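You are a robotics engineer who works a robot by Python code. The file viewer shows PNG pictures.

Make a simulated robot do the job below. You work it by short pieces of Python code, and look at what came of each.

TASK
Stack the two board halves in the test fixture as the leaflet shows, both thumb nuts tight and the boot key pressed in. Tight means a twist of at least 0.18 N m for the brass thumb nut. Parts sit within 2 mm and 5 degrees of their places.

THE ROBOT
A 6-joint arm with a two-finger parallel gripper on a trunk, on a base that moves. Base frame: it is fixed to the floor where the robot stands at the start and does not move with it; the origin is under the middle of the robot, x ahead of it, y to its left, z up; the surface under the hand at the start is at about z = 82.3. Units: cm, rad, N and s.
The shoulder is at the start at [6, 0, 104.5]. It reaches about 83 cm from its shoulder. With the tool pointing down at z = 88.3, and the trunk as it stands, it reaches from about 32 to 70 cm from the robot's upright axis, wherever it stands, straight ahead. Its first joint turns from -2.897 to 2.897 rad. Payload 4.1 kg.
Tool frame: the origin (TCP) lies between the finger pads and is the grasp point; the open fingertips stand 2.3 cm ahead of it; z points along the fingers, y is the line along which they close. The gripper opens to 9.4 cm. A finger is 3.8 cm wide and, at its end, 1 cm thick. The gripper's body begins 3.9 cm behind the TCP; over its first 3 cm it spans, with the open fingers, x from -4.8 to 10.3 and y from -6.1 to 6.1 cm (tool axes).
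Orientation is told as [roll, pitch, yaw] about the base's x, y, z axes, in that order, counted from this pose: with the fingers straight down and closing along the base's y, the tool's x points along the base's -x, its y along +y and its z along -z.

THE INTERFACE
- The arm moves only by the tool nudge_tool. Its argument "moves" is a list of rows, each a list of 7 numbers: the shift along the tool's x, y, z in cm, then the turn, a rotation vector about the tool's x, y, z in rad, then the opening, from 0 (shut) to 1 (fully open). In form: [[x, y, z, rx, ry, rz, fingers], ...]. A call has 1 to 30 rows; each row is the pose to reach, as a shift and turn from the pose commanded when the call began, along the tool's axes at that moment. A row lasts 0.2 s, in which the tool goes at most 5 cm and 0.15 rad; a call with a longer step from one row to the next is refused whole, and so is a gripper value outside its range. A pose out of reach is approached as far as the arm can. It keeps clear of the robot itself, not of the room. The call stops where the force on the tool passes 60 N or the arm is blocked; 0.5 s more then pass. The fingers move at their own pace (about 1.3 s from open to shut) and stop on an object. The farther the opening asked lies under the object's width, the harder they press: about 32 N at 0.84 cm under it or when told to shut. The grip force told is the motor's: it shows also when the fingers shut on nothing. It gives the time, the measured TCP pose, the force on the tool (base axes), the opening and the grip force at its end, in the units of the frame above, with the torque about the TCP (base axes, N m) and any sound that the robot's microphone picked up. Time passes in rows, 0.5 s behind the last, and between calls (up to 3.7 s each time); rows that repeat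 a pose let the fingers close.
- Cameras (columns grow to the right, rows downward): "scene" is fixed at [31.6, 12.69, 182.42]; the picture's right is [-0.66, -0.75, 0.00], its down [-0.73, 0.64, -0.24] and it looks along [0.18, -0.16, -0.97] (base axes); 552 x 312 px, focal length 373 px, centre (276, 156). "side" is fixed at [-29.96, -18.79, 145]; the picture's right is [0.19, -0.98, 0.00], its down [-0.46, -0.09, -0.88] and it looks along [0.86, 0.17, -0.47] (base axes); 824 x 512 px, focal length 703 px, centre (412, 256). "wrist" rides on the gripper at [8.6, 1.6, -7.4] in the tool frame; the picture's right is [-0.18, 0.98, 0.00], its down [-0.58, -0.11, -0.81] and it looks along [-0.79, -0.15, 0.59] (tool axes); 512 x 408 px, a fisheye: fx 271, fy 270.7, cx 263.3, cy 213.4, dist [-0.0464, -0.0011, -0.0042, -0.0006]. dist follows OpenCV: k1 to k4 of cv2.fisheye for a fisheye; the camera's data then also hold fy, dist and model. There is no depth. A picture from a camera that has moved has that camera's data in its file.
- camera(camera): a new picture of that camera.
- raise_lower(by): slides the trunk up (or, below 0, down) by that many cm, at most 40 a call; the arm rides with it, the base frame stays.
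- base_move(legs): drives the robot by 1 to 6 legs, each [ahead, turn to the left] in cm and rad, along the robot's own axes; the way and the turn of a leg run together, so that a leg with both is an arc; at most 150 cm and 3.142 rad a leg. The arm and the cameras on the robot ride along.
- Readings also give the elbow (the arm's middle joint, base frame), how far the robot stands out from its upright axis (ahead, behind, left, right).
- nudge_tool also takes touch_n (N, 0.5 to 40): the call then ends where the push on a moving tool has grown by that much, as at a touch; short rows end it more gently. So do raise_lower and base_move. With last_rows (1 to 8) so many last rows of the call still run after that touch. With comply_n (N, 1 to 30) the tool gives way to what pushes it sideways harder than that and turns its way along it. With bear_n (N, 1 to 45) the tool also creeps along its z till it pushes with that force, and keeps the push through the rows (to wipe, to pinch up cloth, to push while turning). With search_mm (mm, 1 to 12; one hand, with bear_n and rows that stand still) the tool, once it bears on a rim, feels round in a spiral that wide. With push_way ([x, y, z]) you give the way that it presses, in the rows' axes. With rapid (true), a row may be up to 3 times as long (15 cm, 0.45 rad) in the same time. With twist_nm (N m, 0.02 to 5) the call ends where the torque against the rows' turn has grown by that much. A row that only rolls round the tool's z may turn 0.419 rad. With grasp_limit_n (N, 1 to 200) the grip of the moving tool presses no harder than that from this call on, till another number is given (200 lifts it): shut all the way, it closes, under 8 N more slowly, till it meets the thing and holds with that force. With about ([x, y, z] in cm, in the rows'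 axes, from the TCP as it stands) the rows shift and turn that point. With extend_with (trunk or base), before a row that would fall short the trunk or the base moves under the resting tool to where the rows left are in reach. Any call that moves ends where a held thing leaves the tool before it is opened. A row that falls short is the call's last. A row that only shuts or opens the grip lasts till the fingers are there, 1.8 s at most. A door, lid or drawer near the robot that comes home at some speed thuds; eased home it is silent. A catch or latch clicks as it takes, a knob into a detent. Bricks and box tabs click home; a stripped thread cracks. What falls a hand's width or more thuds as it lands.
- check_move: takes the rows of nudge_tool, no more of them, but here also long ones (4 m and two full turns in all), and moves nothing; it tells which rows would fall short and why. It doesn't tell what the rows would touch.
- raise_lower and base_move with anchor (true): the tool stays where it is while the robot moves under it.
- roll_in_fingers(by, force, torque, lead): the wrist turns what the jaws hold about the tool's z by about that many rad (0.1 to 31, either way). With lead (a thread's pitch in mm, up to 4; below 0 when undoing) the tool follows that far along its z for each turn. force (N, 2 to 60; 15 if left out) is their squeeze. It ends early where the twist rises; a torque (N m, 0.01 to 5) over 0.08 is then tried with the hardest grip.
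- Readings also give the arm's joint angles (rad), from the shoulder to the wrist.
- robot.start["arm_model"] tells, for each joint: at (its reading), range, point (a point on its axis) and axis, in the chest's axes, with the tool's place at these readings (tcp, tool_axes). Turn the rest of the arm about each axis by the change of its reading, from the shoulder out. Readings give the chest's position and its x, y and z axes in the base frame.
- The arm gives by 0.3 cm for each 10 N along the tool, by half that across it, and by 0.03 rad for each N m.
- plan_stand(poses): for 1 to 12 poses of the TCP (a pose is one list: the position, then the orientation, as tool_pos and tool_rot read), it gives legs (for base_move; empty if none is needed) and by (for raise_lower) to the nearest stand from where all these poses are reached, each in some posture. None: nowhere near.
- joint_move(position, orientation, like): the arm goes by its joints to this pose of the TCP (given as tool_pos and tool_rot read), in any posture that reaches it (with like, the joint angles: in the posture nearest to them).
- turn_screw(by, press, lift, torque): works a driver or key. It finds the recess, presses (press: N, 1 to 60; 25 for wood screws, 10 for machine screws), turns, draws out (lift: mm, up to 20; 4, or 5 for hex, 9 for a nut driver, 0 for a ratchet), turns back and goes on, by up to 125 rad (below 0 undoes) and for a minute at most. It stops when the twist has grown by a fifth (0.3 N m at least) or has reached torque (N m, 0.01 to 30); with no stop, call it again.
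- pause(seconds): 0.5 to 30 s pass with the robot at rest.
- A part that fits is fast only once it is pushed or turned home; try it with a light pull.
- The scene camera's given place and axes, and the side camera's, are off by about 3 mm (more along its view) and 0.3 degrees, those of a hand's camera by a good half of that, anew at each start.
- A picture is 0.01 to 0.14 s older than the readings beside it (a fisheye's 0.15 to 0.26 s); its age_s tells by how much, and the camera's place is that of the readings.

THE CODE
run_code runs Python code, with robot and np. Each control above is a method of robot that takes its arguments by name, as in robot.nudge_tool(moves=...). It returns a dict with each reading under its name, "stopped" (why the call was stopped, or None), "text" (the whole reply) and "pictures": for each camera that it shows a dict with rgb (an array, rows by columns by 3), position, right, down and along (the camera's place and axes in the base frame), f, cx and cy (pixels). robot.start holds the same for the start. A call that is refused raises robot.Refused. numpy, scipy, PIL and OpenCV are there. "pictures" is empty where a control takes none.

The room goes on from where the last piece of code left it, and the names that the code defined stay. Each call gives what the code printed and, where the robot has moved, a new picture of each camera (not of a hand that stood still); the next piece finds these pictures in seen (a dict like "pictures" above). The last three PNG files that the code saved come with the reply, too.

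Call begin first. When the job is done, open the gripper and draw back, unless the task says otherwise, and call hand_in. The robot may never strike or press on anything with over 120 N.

Request:
begin()

```text
The code runs in /workdir/runs/start0.
time: 0.0
tool_pos: [28.03, -30.69, 110.59]
tool_rot: [-0.001, 0.0, 0.001]
wrist_force: [0.7, 0.1, -0.6]
ft_torque: [-0.01, 0.03, 0.01]
grip_width: 9.4
gripper_force: 0.2
joint angles: [0.951, 0.037, 0.0, 1.859, 0.0, 1.246, -0.951]
elbow: [8.88, -3.97, 135.38]
trunk travel left (down, up): [-47.5, 11.5]
robot x, y, heading: [-0.16, 0.01, 0.001]
stands out: [33.2, 26.4, 27.0, 36.9]
chest position: [-0.07, -0.1, 104.35]
chest axes: [[1.0, 0.0, 0.0], [0.0, 1.0, 0.0], [0.0, 0.0, 1.0]]
at 0 s; pictures: scene, wrist, side
```

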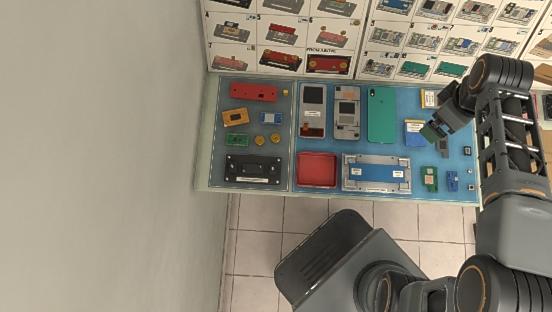

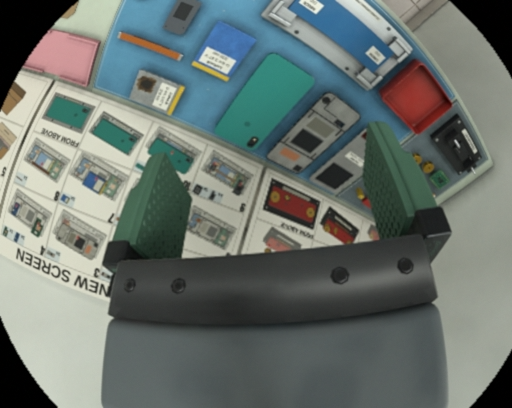

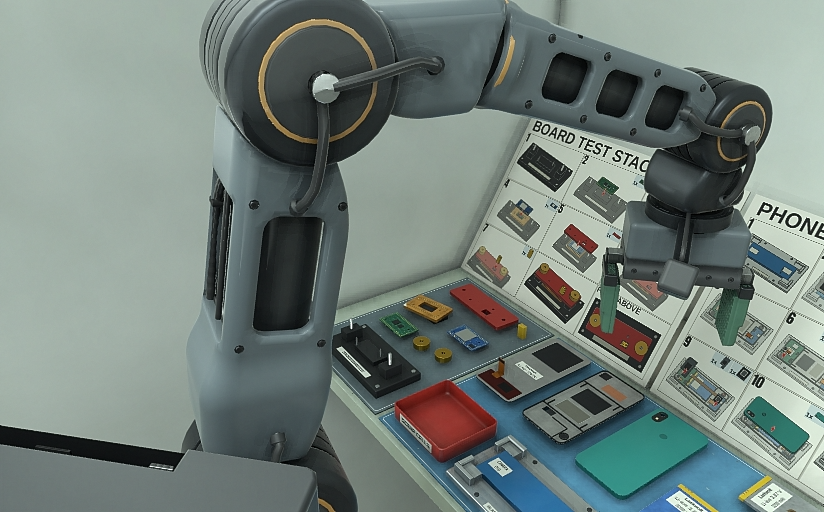

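```python
from PIL import Image
import cv2, json
s=robot.start
for k,v in s.items():
    if k not in('pictures','text'): print(k,v)
for n,p in s['pictures'].items():
    print(n,{k:(v if k!='rgb' else v.shape) for k,v in p.items()})
def crop(p,box,sc,name):
    im=Image.fromarray(np.asarray(p['rgb']).astype(np.uint8)).crop(box)
    im=im.resize((int(im.width*sc),int(im.height*sc)),Image.LANCZOS); im.save(name)
P=s['pictures']
crop(P['scene'],(190,0,370,200),6,'a.png')
crop(P['side'],(440,110,700,380),4.5,'b.png')
crop(P['side'],(320,270,560,420),5,'c.png')
```

```text
stopped None
time 0.0
tool_pos [28.03, -30.69, 110.59]
tool_rot [-0.001, 0.0, 0.001]
wrist_force [0.7, 0.1, -0.6]
ft_torque [-0.01, 0.03, 0.01]
grip_width 9.4
gripper_force 0.2
joint angles [0.951, 0.037, 0.0, 1.859, 0.0, 1.246, -0.951]
elbow [8.88, -3.97, 135.38]
trunk travel left (down, up) [-47.5, 11.5]
robot x, y, heading [-0.16, 0.01, 0.001]
stands out [33.2, 26.4, 27.0, 36.9]
chest position [-0.07, -0.1, 104.35]
chest axes [[1.0, 0.0, 0.0], [0.0, 1.0, 0.0], [0.0, 0.0, 1.0]]
arm_model {'at': [0.95086, 0.03665, 0.0, 1.85895, 0.0, 1.24599, -0.95086], 'range': [[-2.86234, 2.86234], [-1.46608, 2.05949], [0.0, 0.0], [0.03491, 2.56563], [-2.86234, 2.86234], [-2.00713, 2.00713], [-3.00197, 3.00197]], 'point': [[6.0, 0.0, -16.08], [6.0, 0.0, 0.01], [6.2, -0.28, 9.37], [8.77, -3.88, 31.07], [15.38, -13.13, 31.06], [27.99, -30.8, 23.75], [27.99, -30.8, 16.75]], 'axis': [[0.0, 0.0, -1.0], [0.8139, 0.581, 0.0], [0.0, 0.0, 0.0], [0.8139, 0.581, 0.0], [0.5506, -0.7714, -0.3191], [0.8139, 0.581, -0.0001], [0.0, -0.0001, -1.0]], 'slides': [False, False, False, False, False, False, False], 'tcp': [27.99, -30.8, 6.05], 'tool_axes': [[-1.0, -0.0001, 0.0], [-0.0001, 1.0, -0.0001], [0.0, -0.0001, -1.0]]}
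scene {'position': array([ 31.6 ,  12.69, 182.42]), 'right': array([-0.6572, -0.7537,  0.    ]), 'down': array([-0.7322,  0.6384, -0.2373]), 'along': array([ 0.1789, -0.156 , -0.9714]), 'f': 372.6, 'cx': 276.0, 'cy': 156.0, 'age_s': 0.083, 'rgb': (312, 552, 3)}
wrist {'position': array([ 19.37, -29.22, 117.96]), 'right': array([ 1.840e-01,  9.829e-01, -5.000e-04]), 'down': array([ 0.581 , -0.1084,  0.8066]), 'along': array([ 0.7928, -0.1487, -0.5911]), 'f': 271.0, 'cx': 263.3, 'cy': 213.4, 'fy': 270.7, 'dist': array([-0.0464, -0.0011, -0.0042, -0.0006]), 'model': 'fisheye', 'age_s': 0.184, 'rgb': (408, 512, 3)}
side {'position': array([-29.96, -18.79, 145.  ]), 'right': array([ 0.1944, -0.9809,  0.    ]), 'down': array([-0.4628, -0.0917, -0.8817]), 'along': array([ 0.8649,  0.1714, -0.4718]), 'f': 703.4, 'cx': 412.0, 'cy': 256.0, 'age_s': 0.089, 'rgb': (512, 824, 3)}
at 0 s; pictures: a.png, b.png, c.png
```

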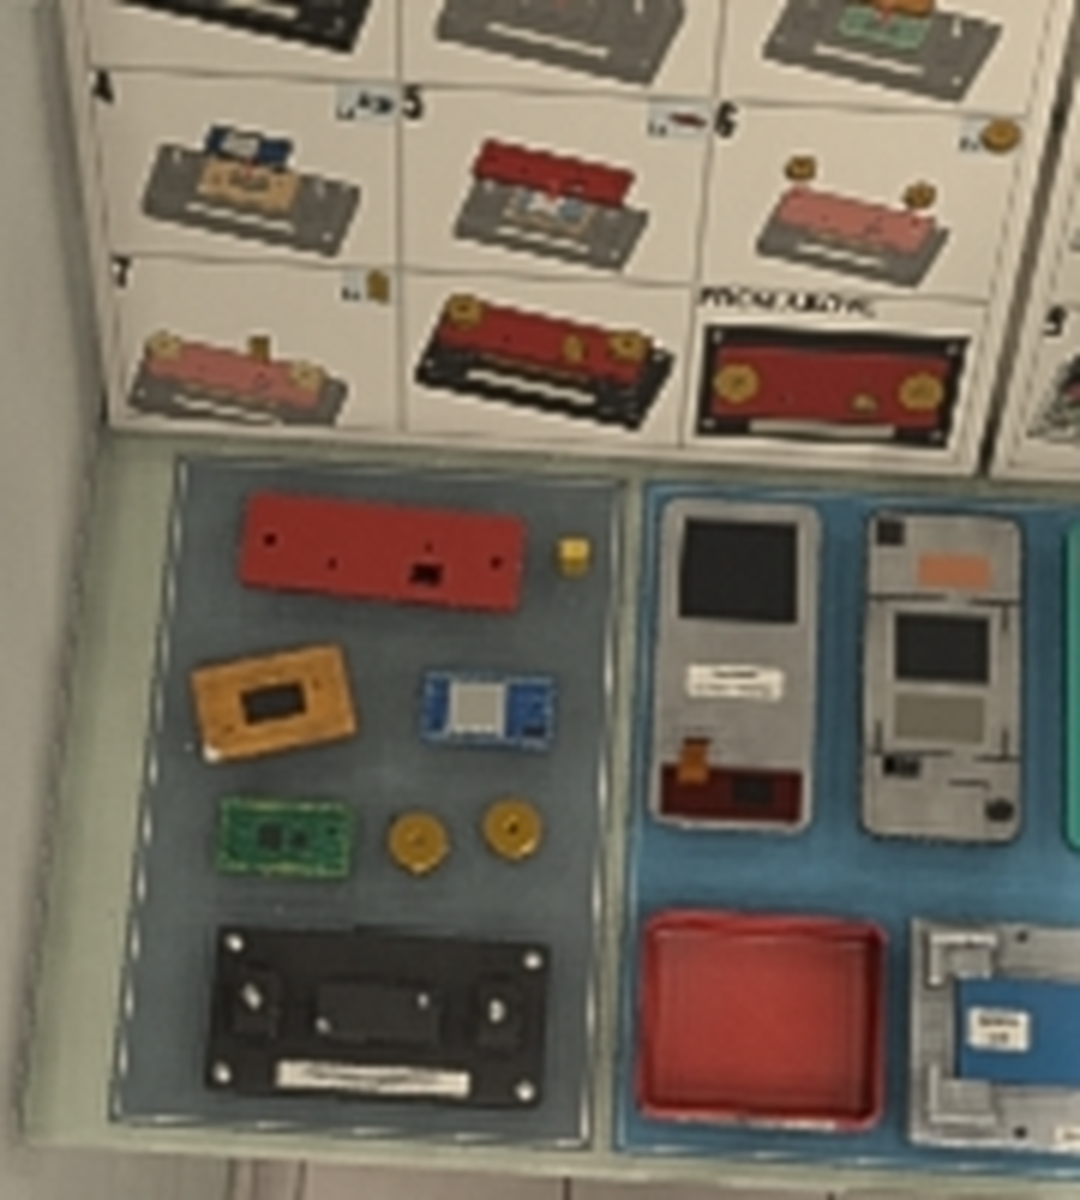

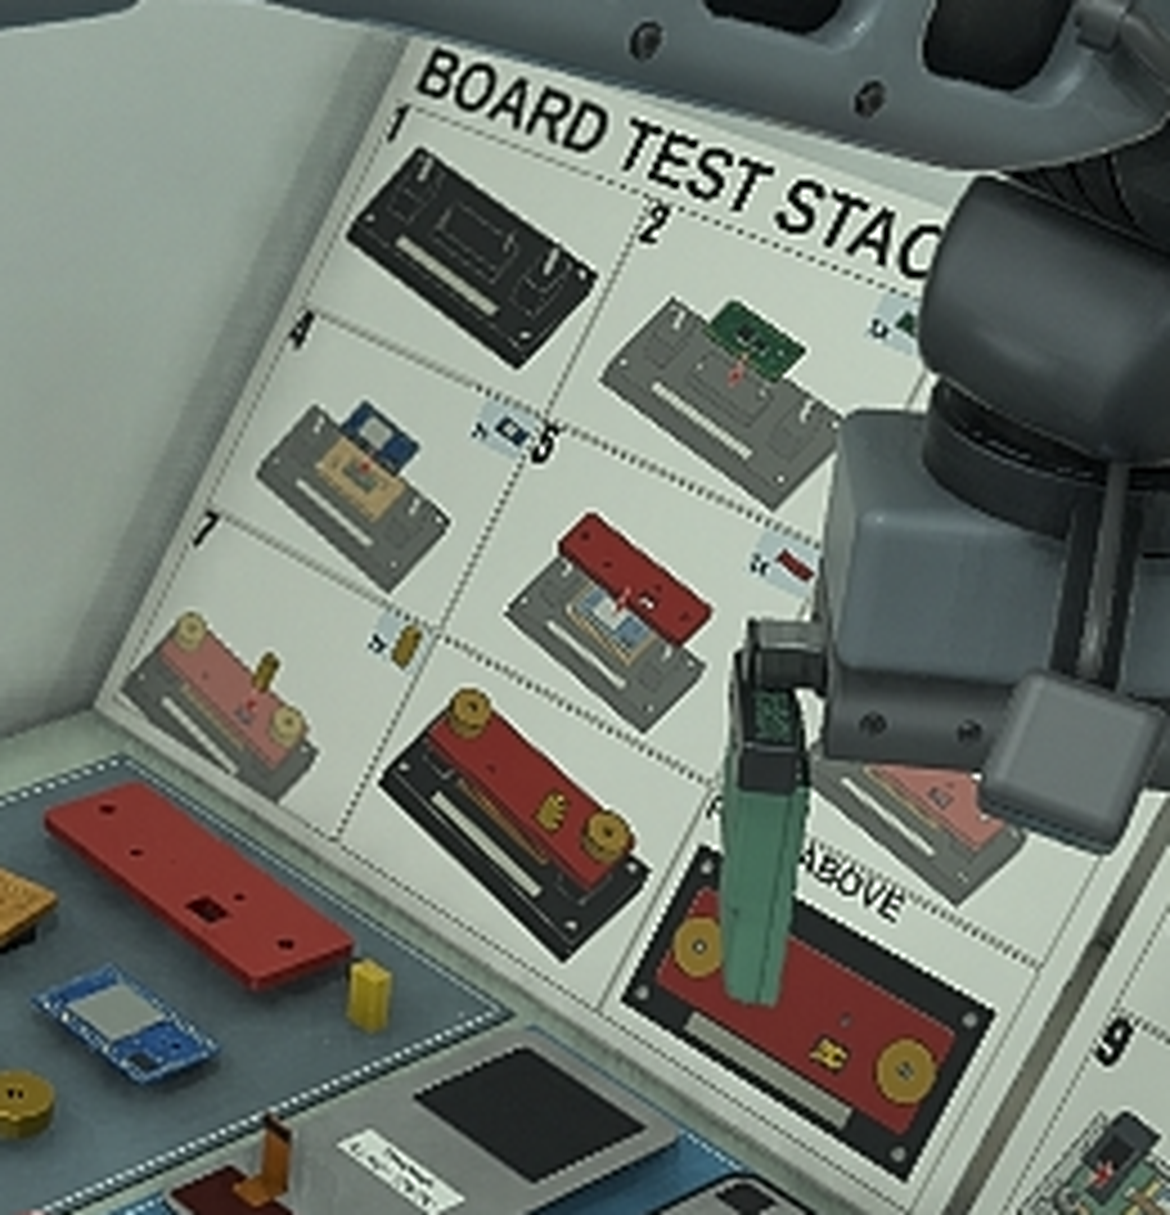

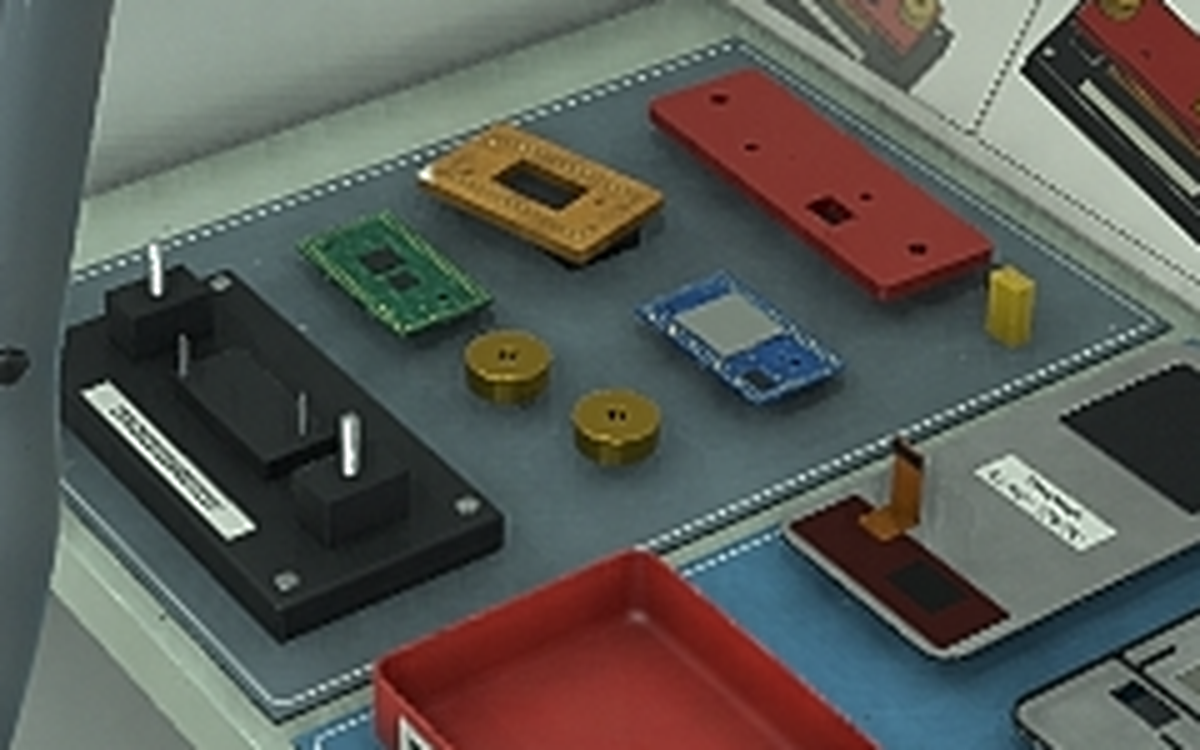

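```python
from scipy.spatial.transform import Rotation as Rot
from PIL import ImageDraw
def ray(p,u,v):
    if p.get('model')=='fisheye':
        x=(u-p['cx'])/p['f']; y=(v-p['cy'])/p['fy']; td=np.hypot(x,y); k=p['dist']; t=td
        for _ in range(20):
            t=td/(1+k[0]*t**2+k[1]*t**4+k[2]*t**6+k[3]*t**8)
        d=np.array([x/td*np.sin(t),y/td*np.sin(t),np.cos(t)]) if td>1e-9 else np.array([0,0,1.])
    else:
        d=np.array([(u-p['cx'])/p['f'],(v-p['cy'])/p['f'],1.])
    w=d[0]*np.array(p['right'])+d[1]*np.array(p['down'])+d[2]*np.array(p['along'])
    return w/np.linalg.norm(w)
def hit(p,u,v,z):
    d=ray(p,u,v); o=np.array(p['position']); return o+d*(z-o[2])/d[2]
def proj(p,X):
    X=np.asarray(X,float); D=X-np.array(p['position'])
    x=D@np.array(p['right']); y=D@np.array(p['down']); z=D@np.array(p['along'])
    if p.get('model')=='fisheye':
        r=np.hypot(x,y)+1e-12; t=np.arctan2(r,z); k=p['dist']
        td=t*(1+k[0]*t**2+k[1]*t**4+k[2]*t**6+k[3]*t**8)
        return np.stack([p['cx']+p['f']*td*x/r,p['cy']+p['fy']*td*y/r],-1)
    return np.stack([p['cx']+p['f']*x/z,p['cy']+p['f']*y/z],-1)
def tri(obs):
    A=np.zeros((3,3));b=np.zeros(3)
    for p,u,v in obs:
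        d=ray(p,u,v);M=np.eye(3)-np.outer(d,d);A+=M;b+=M@np.array(p['position'])
    X=np.linalg.solve(A,b)
    return X,[np.round(proj(p,X)-[u,v],1) for p,u,v in obs]
P0=robot.start['pictures']
sc=P0['scene']; sd=P0['side']
def S(x,y): return (sc,190+x/6-.5,y/6-.5)
def D(x,y): return (sd,320+x/5-.5,270+y/5-.5)
for n,a,b in [('nut1',(418,840),(508,355)),('nut2',(513,828),(616,414)),('redh1',(270,540),(719,99)),('redh2',(496,563),(918,248)),('scr',(525,1089),(286,580)),('scr2',(532,960),(467,505)),('scr3',(235,942),(220,283)),('key',(573,548),(1012,277)),('green',(285,837),(395,272)),('orange',(273,703),(540,187)),('blue',(488,708),(740,335)),('matFR',(590,1150),(278,718)),('matBR',(628,478),(1170,325)),('matBL',(178,455),(735,35))]:
    print(n,tri([S(*a),D(*b)]))
```

```text
nut1 (array([56.48746137, -2.92345814, 83.41554389]), [array([ 0.2, -0.5]), array([-0.9,  0.2])])
nut2 (array([54.03254479, -6.60564265, 83.48607369]), [array([ 0.3, -0.5]), array([-1. ,  0.3])])
redh1 (array([72.3689624 , -7.24020055, 83.62095753]), [array([ 0.3, -0.5]), array([-0.9,  0.3])])
redh2 (array([ 64.41577998, -14.60180352,  83.63810718]), [array([ 0.3, -0.6]), array([-1.1,  0.4])])
scr (array([44.45896466,  1.04001108, 83.64609099]), [array([ 0.2, -0.5]), array([-1. ,  0.2])])
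scr2 (array([48.73774572, -3.14833783, 83.60500144]), [array([ 0.3, -0.6]), array([-1.2,  0.3])])
scr3 (array([58.22453561,  6.52454617, 83.66159058]), [array([ 0.2, -0.5]), array([-0.9,  0.2])])
key (array([ 62.37984636, -17.6463488 ,  84.2755569 ]), [array([ 0.3, -0.5]), array([-1. ,  0.3])])
green (array([60.74844302,  1.53471362, 83.05347371]), [array([ 0.3, -0.6]), array([-1.1,  0.3])])
orange (array([66.04643388, -2.17477315, 83.39065425]), [array([ 0.3, -0.6]), array([-1. ,  0.3])])
blue (array([59.30381564, -9.63671428, 83.13115755]), [array([ 0.3, -0.5]), array([-0.9,  0.3])])
matFR (array([40.65414807,  0.42489892, 82.0591324 ]), [array([ 0.3, -0.7]), array([-1.4,  0.3])])
matBR (array([ 64.03213033, -22.69428497,  82.07256431]), [array([ 0.2, -0.3]), array([-0.6,  0.2])])
matBL (array([79.33962714, -6.96825964, 82.18249058]), [array([ 0.2, -0.4]), array([-0.7,  0.2])])
at 0 s; pictures: none, as the robot has not moved
```

```python
def B(x,y): return (sd,440+x/4.5-.5,110+y/4.5-.5)
ang=np.radians(-44.7)
EV=np.array([np.cos(ang),np.sin(ang),0]); EU=np.array([np.sin(ang),-np.cos(ang),0]); EZ=np.array([0,0,1.])
O=np.array([51.3,3.8,0])
def T(X): X=np.asarray(X)-O; return np.stack([X@EU,X@EV,X@EZ],-1)
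def W(u,v,z): return O+u*EU+v*EV+z*EZ
for n,a,b in [('nutR_above',(921,391),(905,1070)),('nutL_above',(737,383),(698,946)),('4',(102,88),(302,332)),('5',(412,102),(543,443)),('7',(122,272),(205,528)),('corner',(108,428),(97,708)),('nut8',(463,308),(469,708))]:
    X,e=tri([S(*a),B(*b)]); print(n,X.round(1),T(X).round(1),e)
for n,X in dict(nut1=[56.49,-2.92,83.4],nut2=[54.03,-6.6,83.5],r1=[72.37,-7.24,83.6],r2=[64.4,-14.6,83.6],key=[62.38,-17.65,84.3],g=[60.75,1.53,83],o=[66.05,-2.17,83.4],b=[59.3,-9.64,83.1],s1=[44.46,1.04,83.6],s2=[48.74,-3.15,83.6],s3=[58.22,6.52,83.6],base=[0,0,0]).items(): print(n,T(X).round(2))
for uv in [(196,188),(207,70),(470,205)]:
    print(T(hit(sc,*uv,82.1)).round(1))
for uv in [(330,209),(355,209),(275,268),(380,229),(430,278)]:
    print(uv,[ (z,T(hit(sc,*uv,z)).round(1)) for z in (20,30,40)])
crop(sc,(0,0,552,312),2.5,'a.png')
print(robot.plan_stand(poses=[[68.4,-11,84,0,0,0.79],[66,-2,84,0,0,0.79],[51.3,3.8,84,0,0,0.79],[51.3,3.8,100,0,0,0.79],[68.4,-11,95,0,0,0.79]]))
```

```text
nutR_above [ 56.9 -34.6  86.2] [23.4 31.  86.2] [array([ 0.3, -0.4]), array([-0.9,  0.3])]
nutL_above [ 62.9 -28.4  86.2] [14.7 30.9 86.2] [array([ 0.3, -0.5]), array([-0.9,  0.4])]
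4 [ 87.8 -12.5  97.2] [-14.1  37.4  97.2] [array([ 0.3, -0.6]), array([-0.9,  0.4])]
5 [ 78.3 -22.   97.4] [-0.7 37.4 97.4] [array([ 0.3, -0.5]), array([-0.7,  0.3])]
7 [84.5 -9.3 89.8] [-14.   32.9  89.8] [array([ 0.3, -0.6]), array([-0.9,  0.3])]
corner [82.8 -5.4 82.1] [-15.6  28.9  82.1] [array([ 0.4, -0.7]), array([-1.2,  0.4])]
nut8 [ 73.2 -20.3  88.9] [ 1.7 32.5 88.9] [array([ 0.3, -0.5]), array([-0.8,  0.3])]
nut1 [ 1.13  8.42 83.4 ]
nut2 [ 5.47  9.26 83.5 ]
r1 [-6.97 22.74 83.6 ]
r2 [ 3.86 22.25 83.6 ]
key [ 7.45 22.96 84.3 ]
g [-5.03  8.31 83.  ]
o [-6.13 14.68 83.4 ]
b [ 3.93 15.14 83.1 ]
s1 [ 6.77 -2.92 83.6 ]
s2 [ 6.74  3.07 83.6 ]
s3 [-6.8   3.01 83.6 ]
base [ 38.79 -33.79   0.  ]
[-15.1  -6.1  82.1]
[-15.9  28.9  82.1]
[58.8 -6.  82.1]
(330, 209) [(20, array([29.9, -2.8, 20. ])), (30, array([28.5, -3.9, 30. ])), (40, array([27.1, -4.9, 40. ]))]
(355, 209) [(20, array([40.7, -2.1, 20. ])), (30, array([38.7, -3.2, 30. ])), (40, array([36.6, -4.3, 40. ]))]
(275, 268) [(20, array([  7.7, -28.8,  20. ])), (30, array([  7.7, -28.3,  30. ])), (40, array([  7.6, -27.7,  40. ]))]
(380, 229) [(20, array([ 51.5, -10. ,  20. ])), (30, array([ 48.8, -10.6,  30. ])), (40, array([ 46.1, -11.2,  40. ]))]
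(430, 278) [(20, array([ 72.2, -28.7,  20. ])), (30, array([ 68.2, -28.2,  30. ])), (40, array([ 64.2, -27.7,  40. ]))]
{'stopped': None, 'text': 'legs: [[0.0, 0.464], [16.77, 0.0], [0.0, -0.464]]\nby: 0.0', 'legs': [[0.0, 0.464], [16.77, 0.0], [0.0, -0.464]], 'by': 0.0, 'pictures': {}}
at 0 s; pictures: scene, wrist, side, a.png
```

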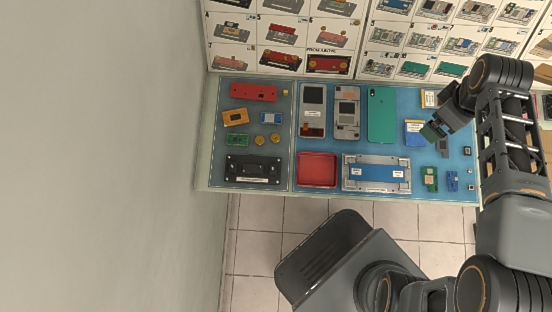

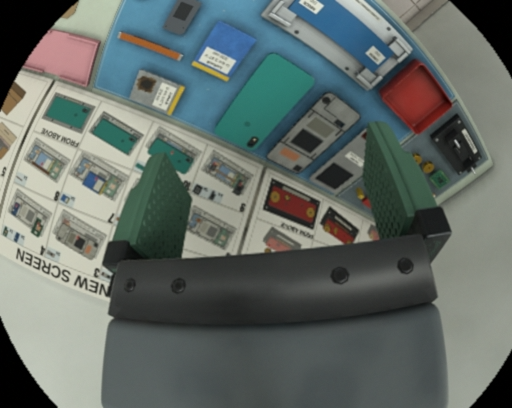

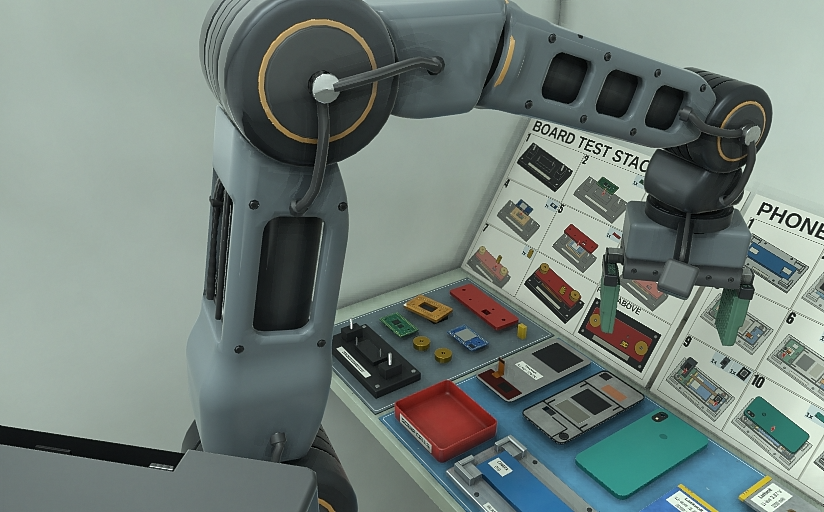

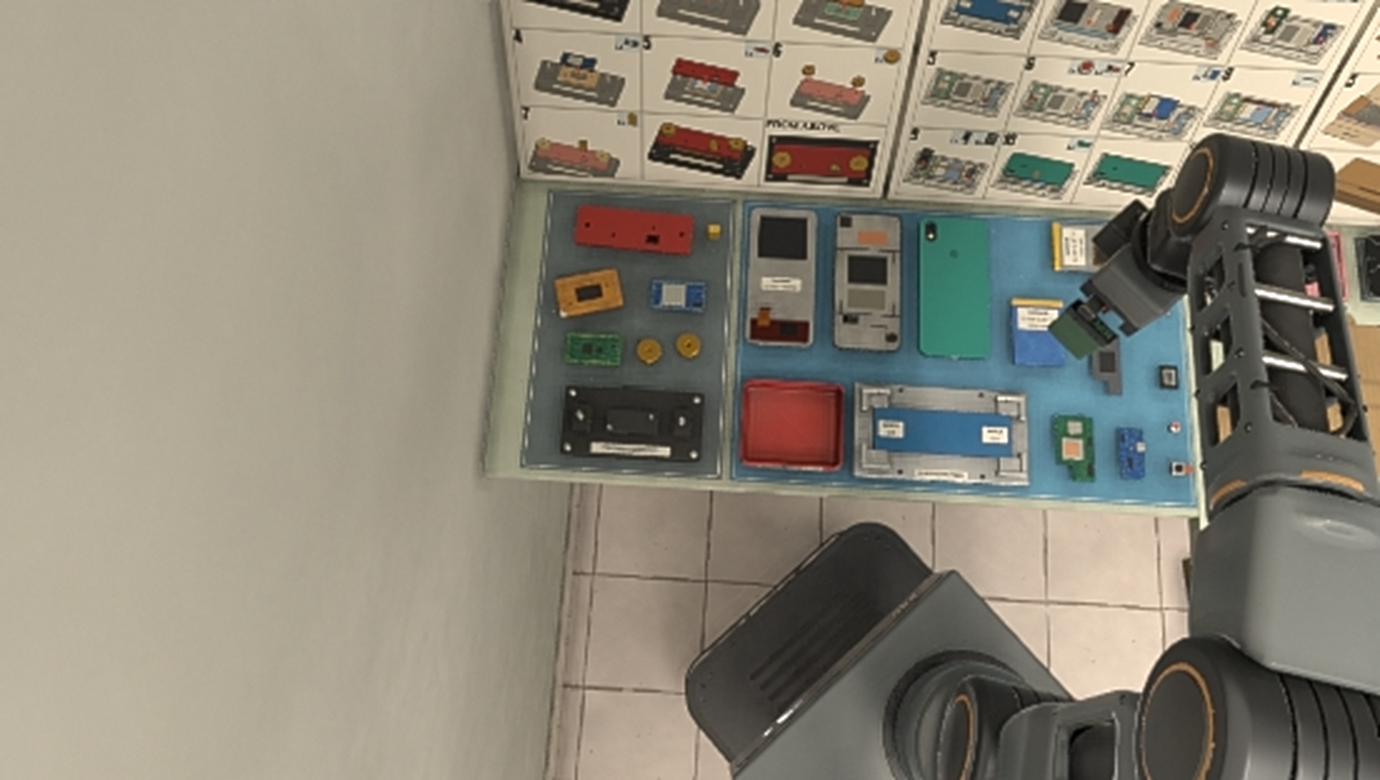

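```python
R0=np.diag([-1.,1,-1])
def RM(rpy): return Rot.from_euler('xyz',rpy).as_matrix()@R0
last=robot.start
GR=1.0
def pose(r=None):
    r=r or last
    return np.array(r['tool_pos'],float),RM(r['tool_rot'])
def rows_to(pos,R,g=None,step=2.0,rstep=0.1,frm=None,hold=0,nmin=1):
    p0,Rc=frm or pose()
    d=Rc.T@(np.asarray(pos,float)-p0); rv=Rot.from_matrix(Rc.T@R).as_rotvec()
    n=int(max(nmin,np.ceil(np.linalg.norm(d)/step),np.ceil(np.linalg.norm(rv)/rstep)))
    g=GR if g is None else g
    rows=[list(d*(i+1)/n)+list(rv*(i+1)/n)+[g] for i in range(n)]
    return rows+[rows[-1]]*hold
def show(r):
    p=np.array(r['tool_pos'])
    print('t',r['time'],'T',T(p).round(2),'rot',r['tool_rot'],'F',r['wrist_force'],'M',r['ft_torque'],'w',r['grip_width'],'gf',r['gripper_force'],'stop',r['stopped'],{k:r[k] for k in r if 'sound' in k or 'heard' in k})
YAW0=ang  # tool yaw with camera looking along the bench depth
def RT(psi,tilt=0,roll=0):
    # psi: yaw relative to bench (0: camera in front, fingers close along u); tilt>0 points the fingers away from the camera side
    return Rot.from_euler('z',YAW0+psi).as_matrix()@Rot.from_euler('y',-tilt).as_matrix()@Rot.from_euler('x',roll).as_matrix()@R0
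for nm,pos,R in [('lid',W(-1.5,22.5,85),RT(np.pi/2)),('lidhi',W(-1.5,22.5,92),RT(np.pi/2)),('orange',W(-6.1,14.7,84.5),RT(np.pi/2)),('orangehi',W(-6.1,14.7,92),RT(np.pi/2)),('key',W(7.4,23,85),RT(np.pi/2)),('fix',W(0,0,86),RT(np.pi/2))]:
    print(nm,robot.check_move(moves=rows_to(pos,R,step=30,rstep=1))['text'])
print(robot.start['text'])
```

```text
lid every row is in reach
lidhi every row is in reach
orange every row is in reach
orangehi every row is in reach
key every row is in reach
fix every row is in reach
time: 0.0
tool_pos: [28.03, -30.69, 110.59]
tool_rot: [-0.001, 0.0, 0.001]
wrist_force: [0.7, 0.1, -0.6]
ft_torque: [-0.01, 0.03, 0.01]
grip_width: 9.4
gripper_force: 0.2
joint angles: [0.951, 0.037, 0.0, 1.859, 0.0, 1.246, -0.951]
elbow: [8.88, -3.97, 135.38]
trunk travel left (down, up): [-47.5, 11.5]
robot x, y, heading: [-0.16, 0.01, 0.001]
stands out: [33.2, 26.4, 27.0, 36.9]
chest position: [-0.07, -0.1, 104.35]
chest axes: [[1.0, 0.0, 0.0], [0.0, 1.0, 0.0], [0.0, 0.0, 1.0]]
at 0 s; pictures: scene, wrist, side
```

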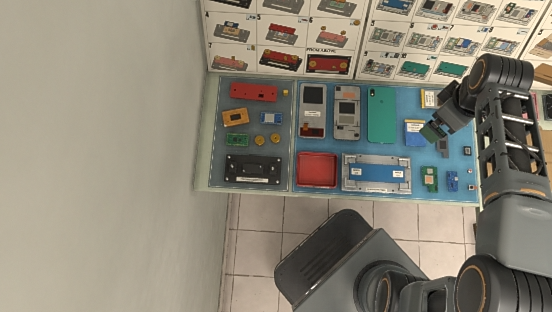

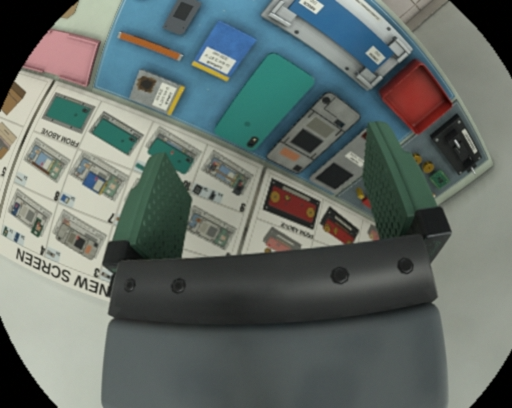

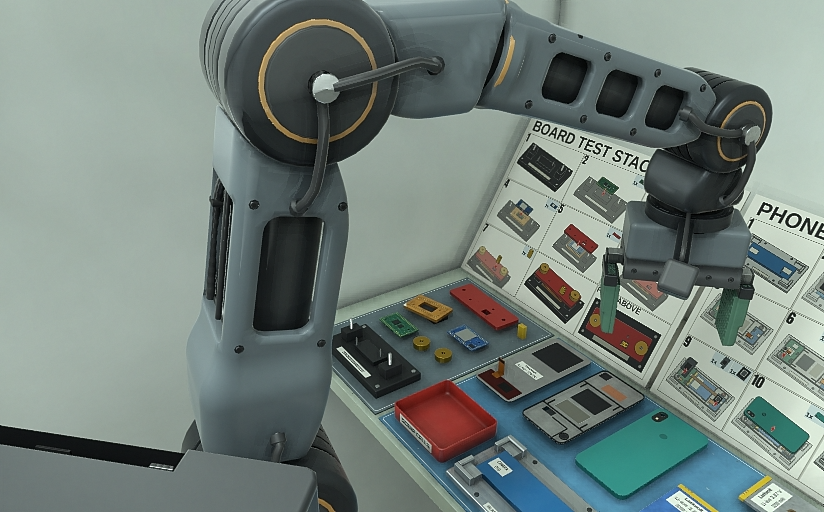

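```python
def nudge(rows,**kw):
    global last
    r=robot.nudge_tool(moves=[[float(x) for x in row] for row in rows],**kw); last=r; return r
def go(pos,R,g=None,step=2.5,rstep=0.1,hold=0,quiet=False,**kw):
    global GR
    if g is not None: GR=g
    rows=rows_to(pos,R,step=step,rstep=rstep,hold=hold)
    assert len(rows)<=30,len(rows)
    r=nudge(rows,**kw)
    if not quiet: show(r)
    return r
def cam(n='wrist'):
    return robot.camera(camera=n)['pictures'][n]
def plane_view(p,o,ex,ey,xr,yr,ppc,name=None,interp=cv2.INTER_CUBIC):
    xs=np.arange(xr[0],xr[1],1/ppc); ys=np.arange(yr[1],yr[0],-1/ppc)
    X=o+xs[None,:,None]*ex+ys[:,None,None]*ey
    uv=proj(p,X).astype(np.float32)
    im=cv2.remap(np.asarray(p['rgb']).astype(np.uint8),uv[...,0],uv[...,1],interp)
    if name: Image.fromarray(im).save(name)
    return im
LO=W(0,28.8,82.1); LY=0.493*EV+0.870*EZ
r=go(W(6,22,108),RT(0,0.3),step=3)
print(r['text'])
p=cam()
plane_view(p,LO,EU,LY,(-16,28),(0,32),30,'a.png');
```

```text
t 3.2 T [  6.14  22.04 107.97] rot [0.002, -0.299, -0.781] F [-0.4, 0.4, 0.1] M [0.0, 0.0, -0.01] w 9.4 gf 0.1 stop None {}
time: 3.2
tool_pos: [62.65, -16.07, 107.97]
tool_rot: [0.002, -0.299, -0.781]
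wrist_force: [-0.4, 0.4, 0.1]
ft_torque: [0.0, 0.0, -0.01]
grip_width: 9.4
gripper_force: 0.1
joint angles: [0.23, 0.604, 0.0, 1.169, -0.171, 1.117, 0.606]
elbow: [26.32, -4.95, 128.28]
joints allow a turn about the tool's z of: [2.269, -3.491]
trunk travel left (down, up): [-47.5, 11.5]
robot x, y, heading: [-0.16, 0.01, 0.001]
stands out: [68.5, 26.4, 27.0, 26.8]
chest position: [-0.08, -0.1, 104.35]
chest axes: [[1.0, 0.0, 0.0001], [0.0, 1.0, 0.0], [-0.0001, 0.0, 1.0]]
at 3 s; pictures: scene, wrist, side, a.png
```

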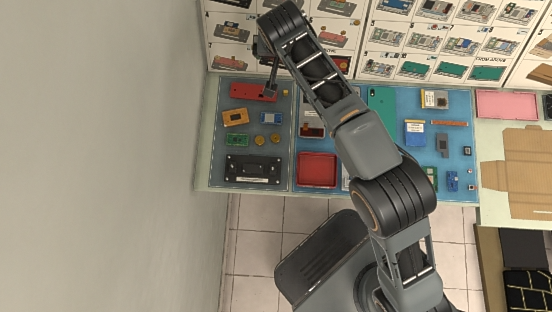

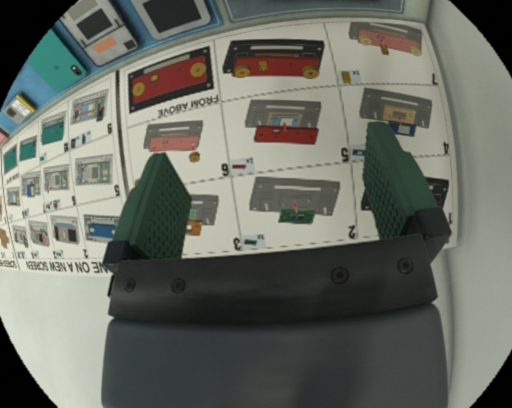

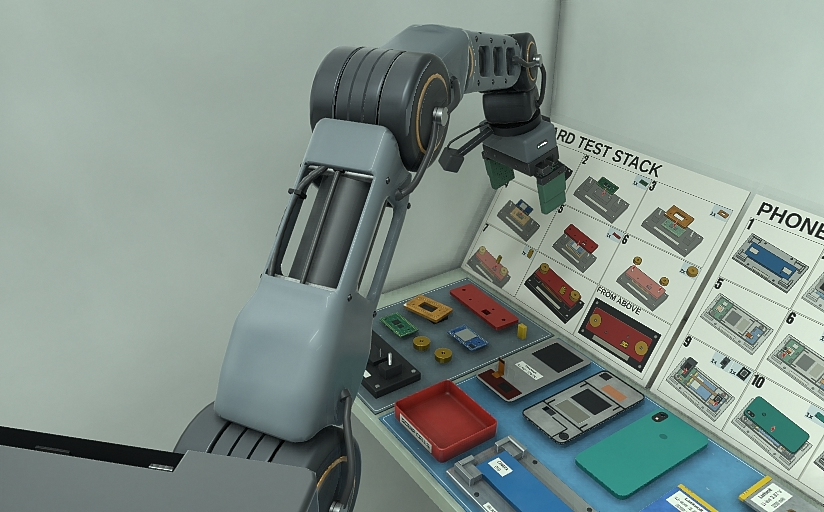

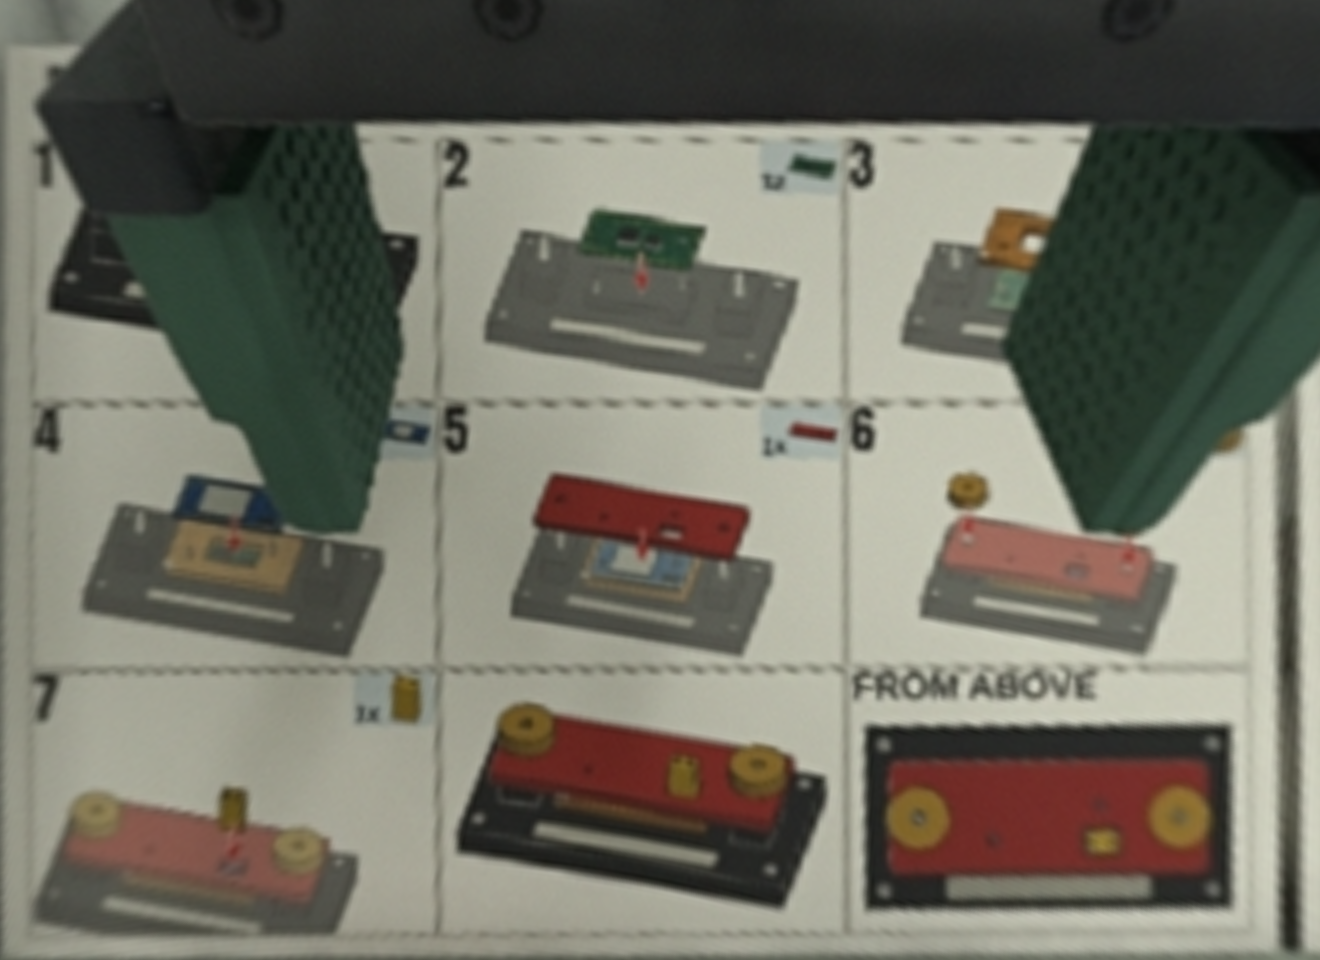

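```python
LN=-0.870*EV+0.493*EZ
CT=np.array([8.6,1.6,-7.4])
def look_panel(u,s,dist=19,tilt=0.45,du=0):
    c=LO+u*EU+s*LY+dist*LN+(-2.0+du)*EU
    R=RT(0,tilt); pos=c-R@CT
    t=robot.check_move(moves=rows_to(pos,R))['text']; print(T(pos).round(1),t)
    if 'every row' not in t: return
    go(pos,R); p=cam(); return plane_view(p,LO+u*EU+s*LY,EU,LY,(-7,7),(-4.7,4.7),70)
ims=[look_panel(5.5,22.7),look_panel(19,22.7),look_panel(19,5),]
Image.fromarray(np.vstack([i for i in ims if i is not None])).save('a.png')
```

```text
[  5.1  34.4 108.3] would fall short: row 7 (row 7: the arm is stretched; short by 1.8 cm and 0.017 rad; the last pose is in reach with the trunk moved by 5.0 cm; with extend_with the robot looks for a place from which the rows are in reach)
[ 18.6  34.4 108.3] every row is in reach
t 5.3 T [ 18.71  34.44 108.18] rot [0.005, -0.446, -0.779] F [0.5, -0.4, 0.2] M [-0.01, 0.01, 0.0] w 9.4 gf 0.2 stop None {}
[18.6 25.7 92.9] every row is in reach
t 7.4 T [18.48 25.75 93.04] rot [-0.004, -0.452, -0.781] F [-0.4, -0.3, 0.2] M [0.02, 0.0, -0.02] w 9.4 gf 0.0 stop None {}
at 7 s; pictures: scene, wrist, side, a.png
```

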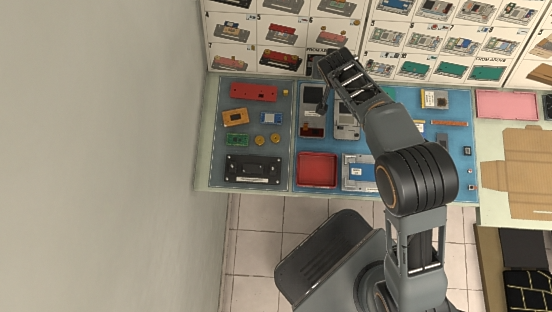

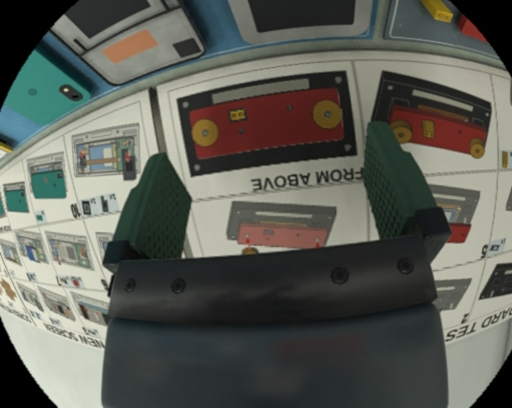

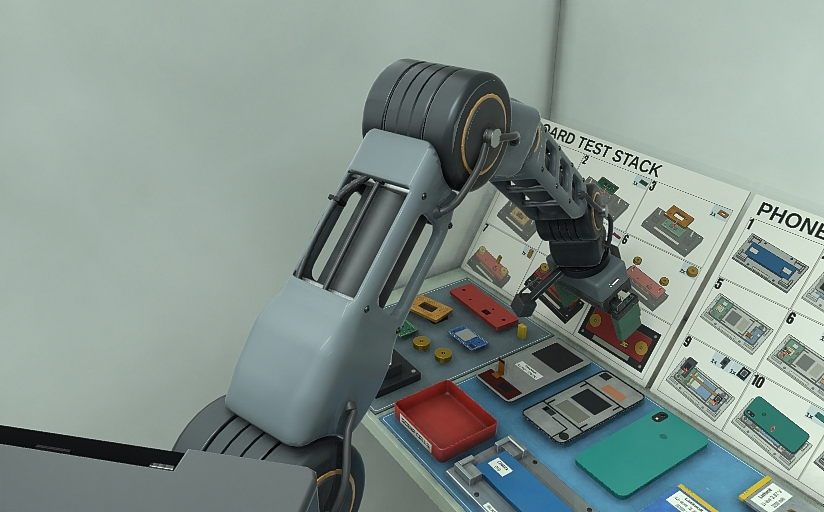

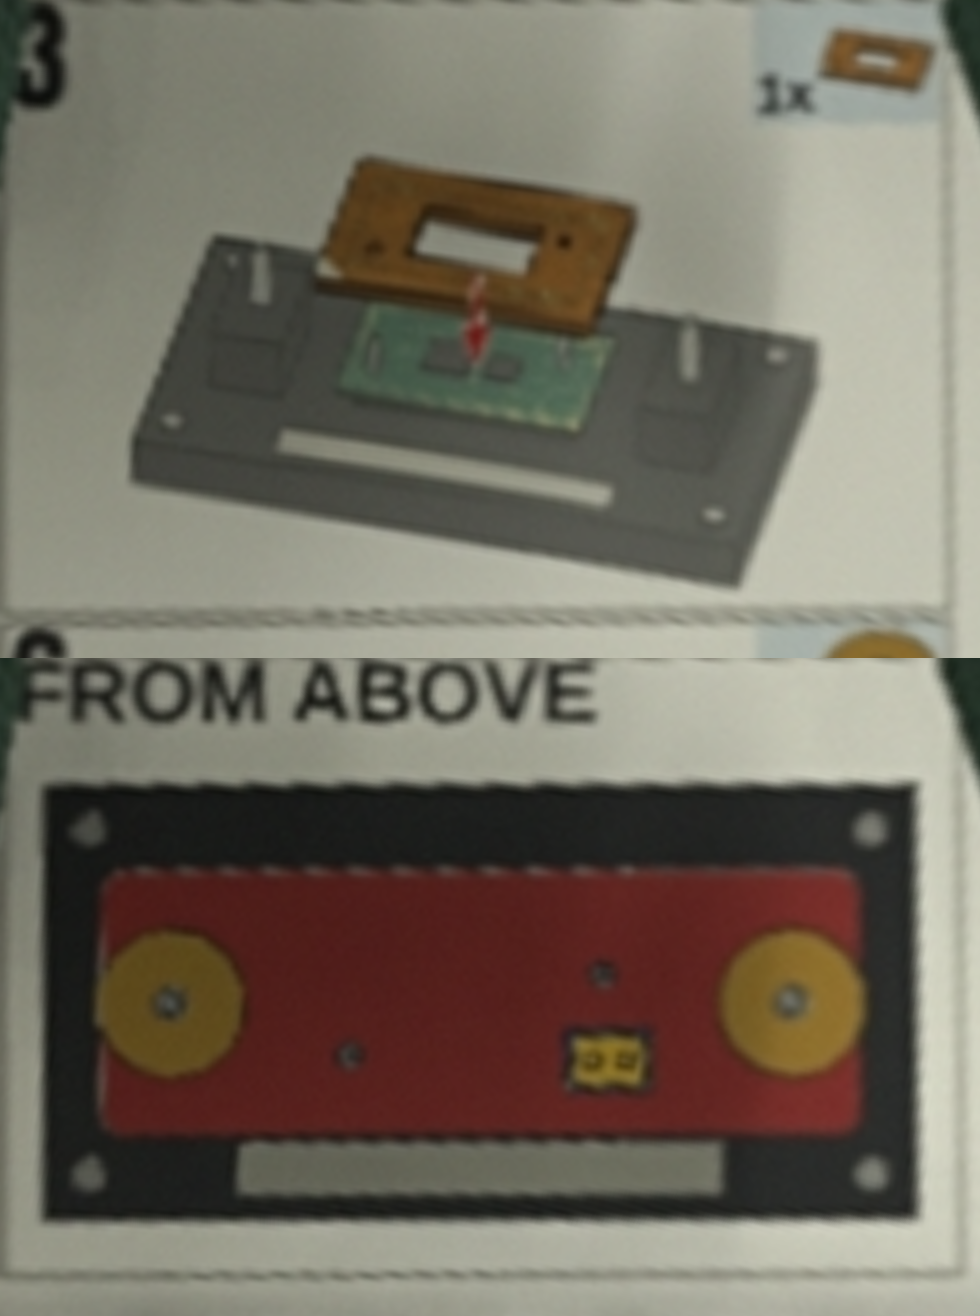

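```python
ims=[look_panel(5.5,13.8,dist=19),look_panel(5.5,22.7,dist=23),look_panel(-7.5,13.8,dist=24,du=5),look_panel(5.5,5,dist=21)]
ims=[i for i in ims if i is not None]
Image.fromarray(np.vstack(ims[:2])).save('a.png');Image.fromarray(np.vstack(ims[2:])).save('b.png')
```

```text
[  5.1  30.  100.6] every row is in reach
t 9.3 T [  5.24  29.92 100.61] rot [-0.004, -0.45, -0.781] F [-0.1, -0.7, -0.2] M [0.01, 0.02, -0.02] w 9.4 gf 0.1 stop None {}
[  5.1  30.9 110.3] every row is in reach
t 10.6 T [  5.01  31.01 110.11] rot [-0.002, -0.45, -0.781] F [0.3, 0.0, -0.5] M [-0.01, 0.03, 0.01] w 9.4 gf 0.0 stop None {}
[ -2.9  25.7 103. ] every row is in reach
t 12.1 T [ -2.92  25.63 103.04] rot [0.001, -0.453, -0.778] F [0.2, 0.4, 0.5] M [0.01, 0.03, 0.01] w 9.4 gf 0.1 stop None {}
[ 5.1 24.  93.9] every row is in reach
t 13.4 T [ 5.16 24.03 93.85] rot [0.004, -0.454, -0.782] F [0.4, -1.3, -0.3] M [-0.03, 0.02, -0.02] w 9.4 gf 0.0 stop None {}
at 13 s; pictures: scene, wrist, side, a.png, b.png
```

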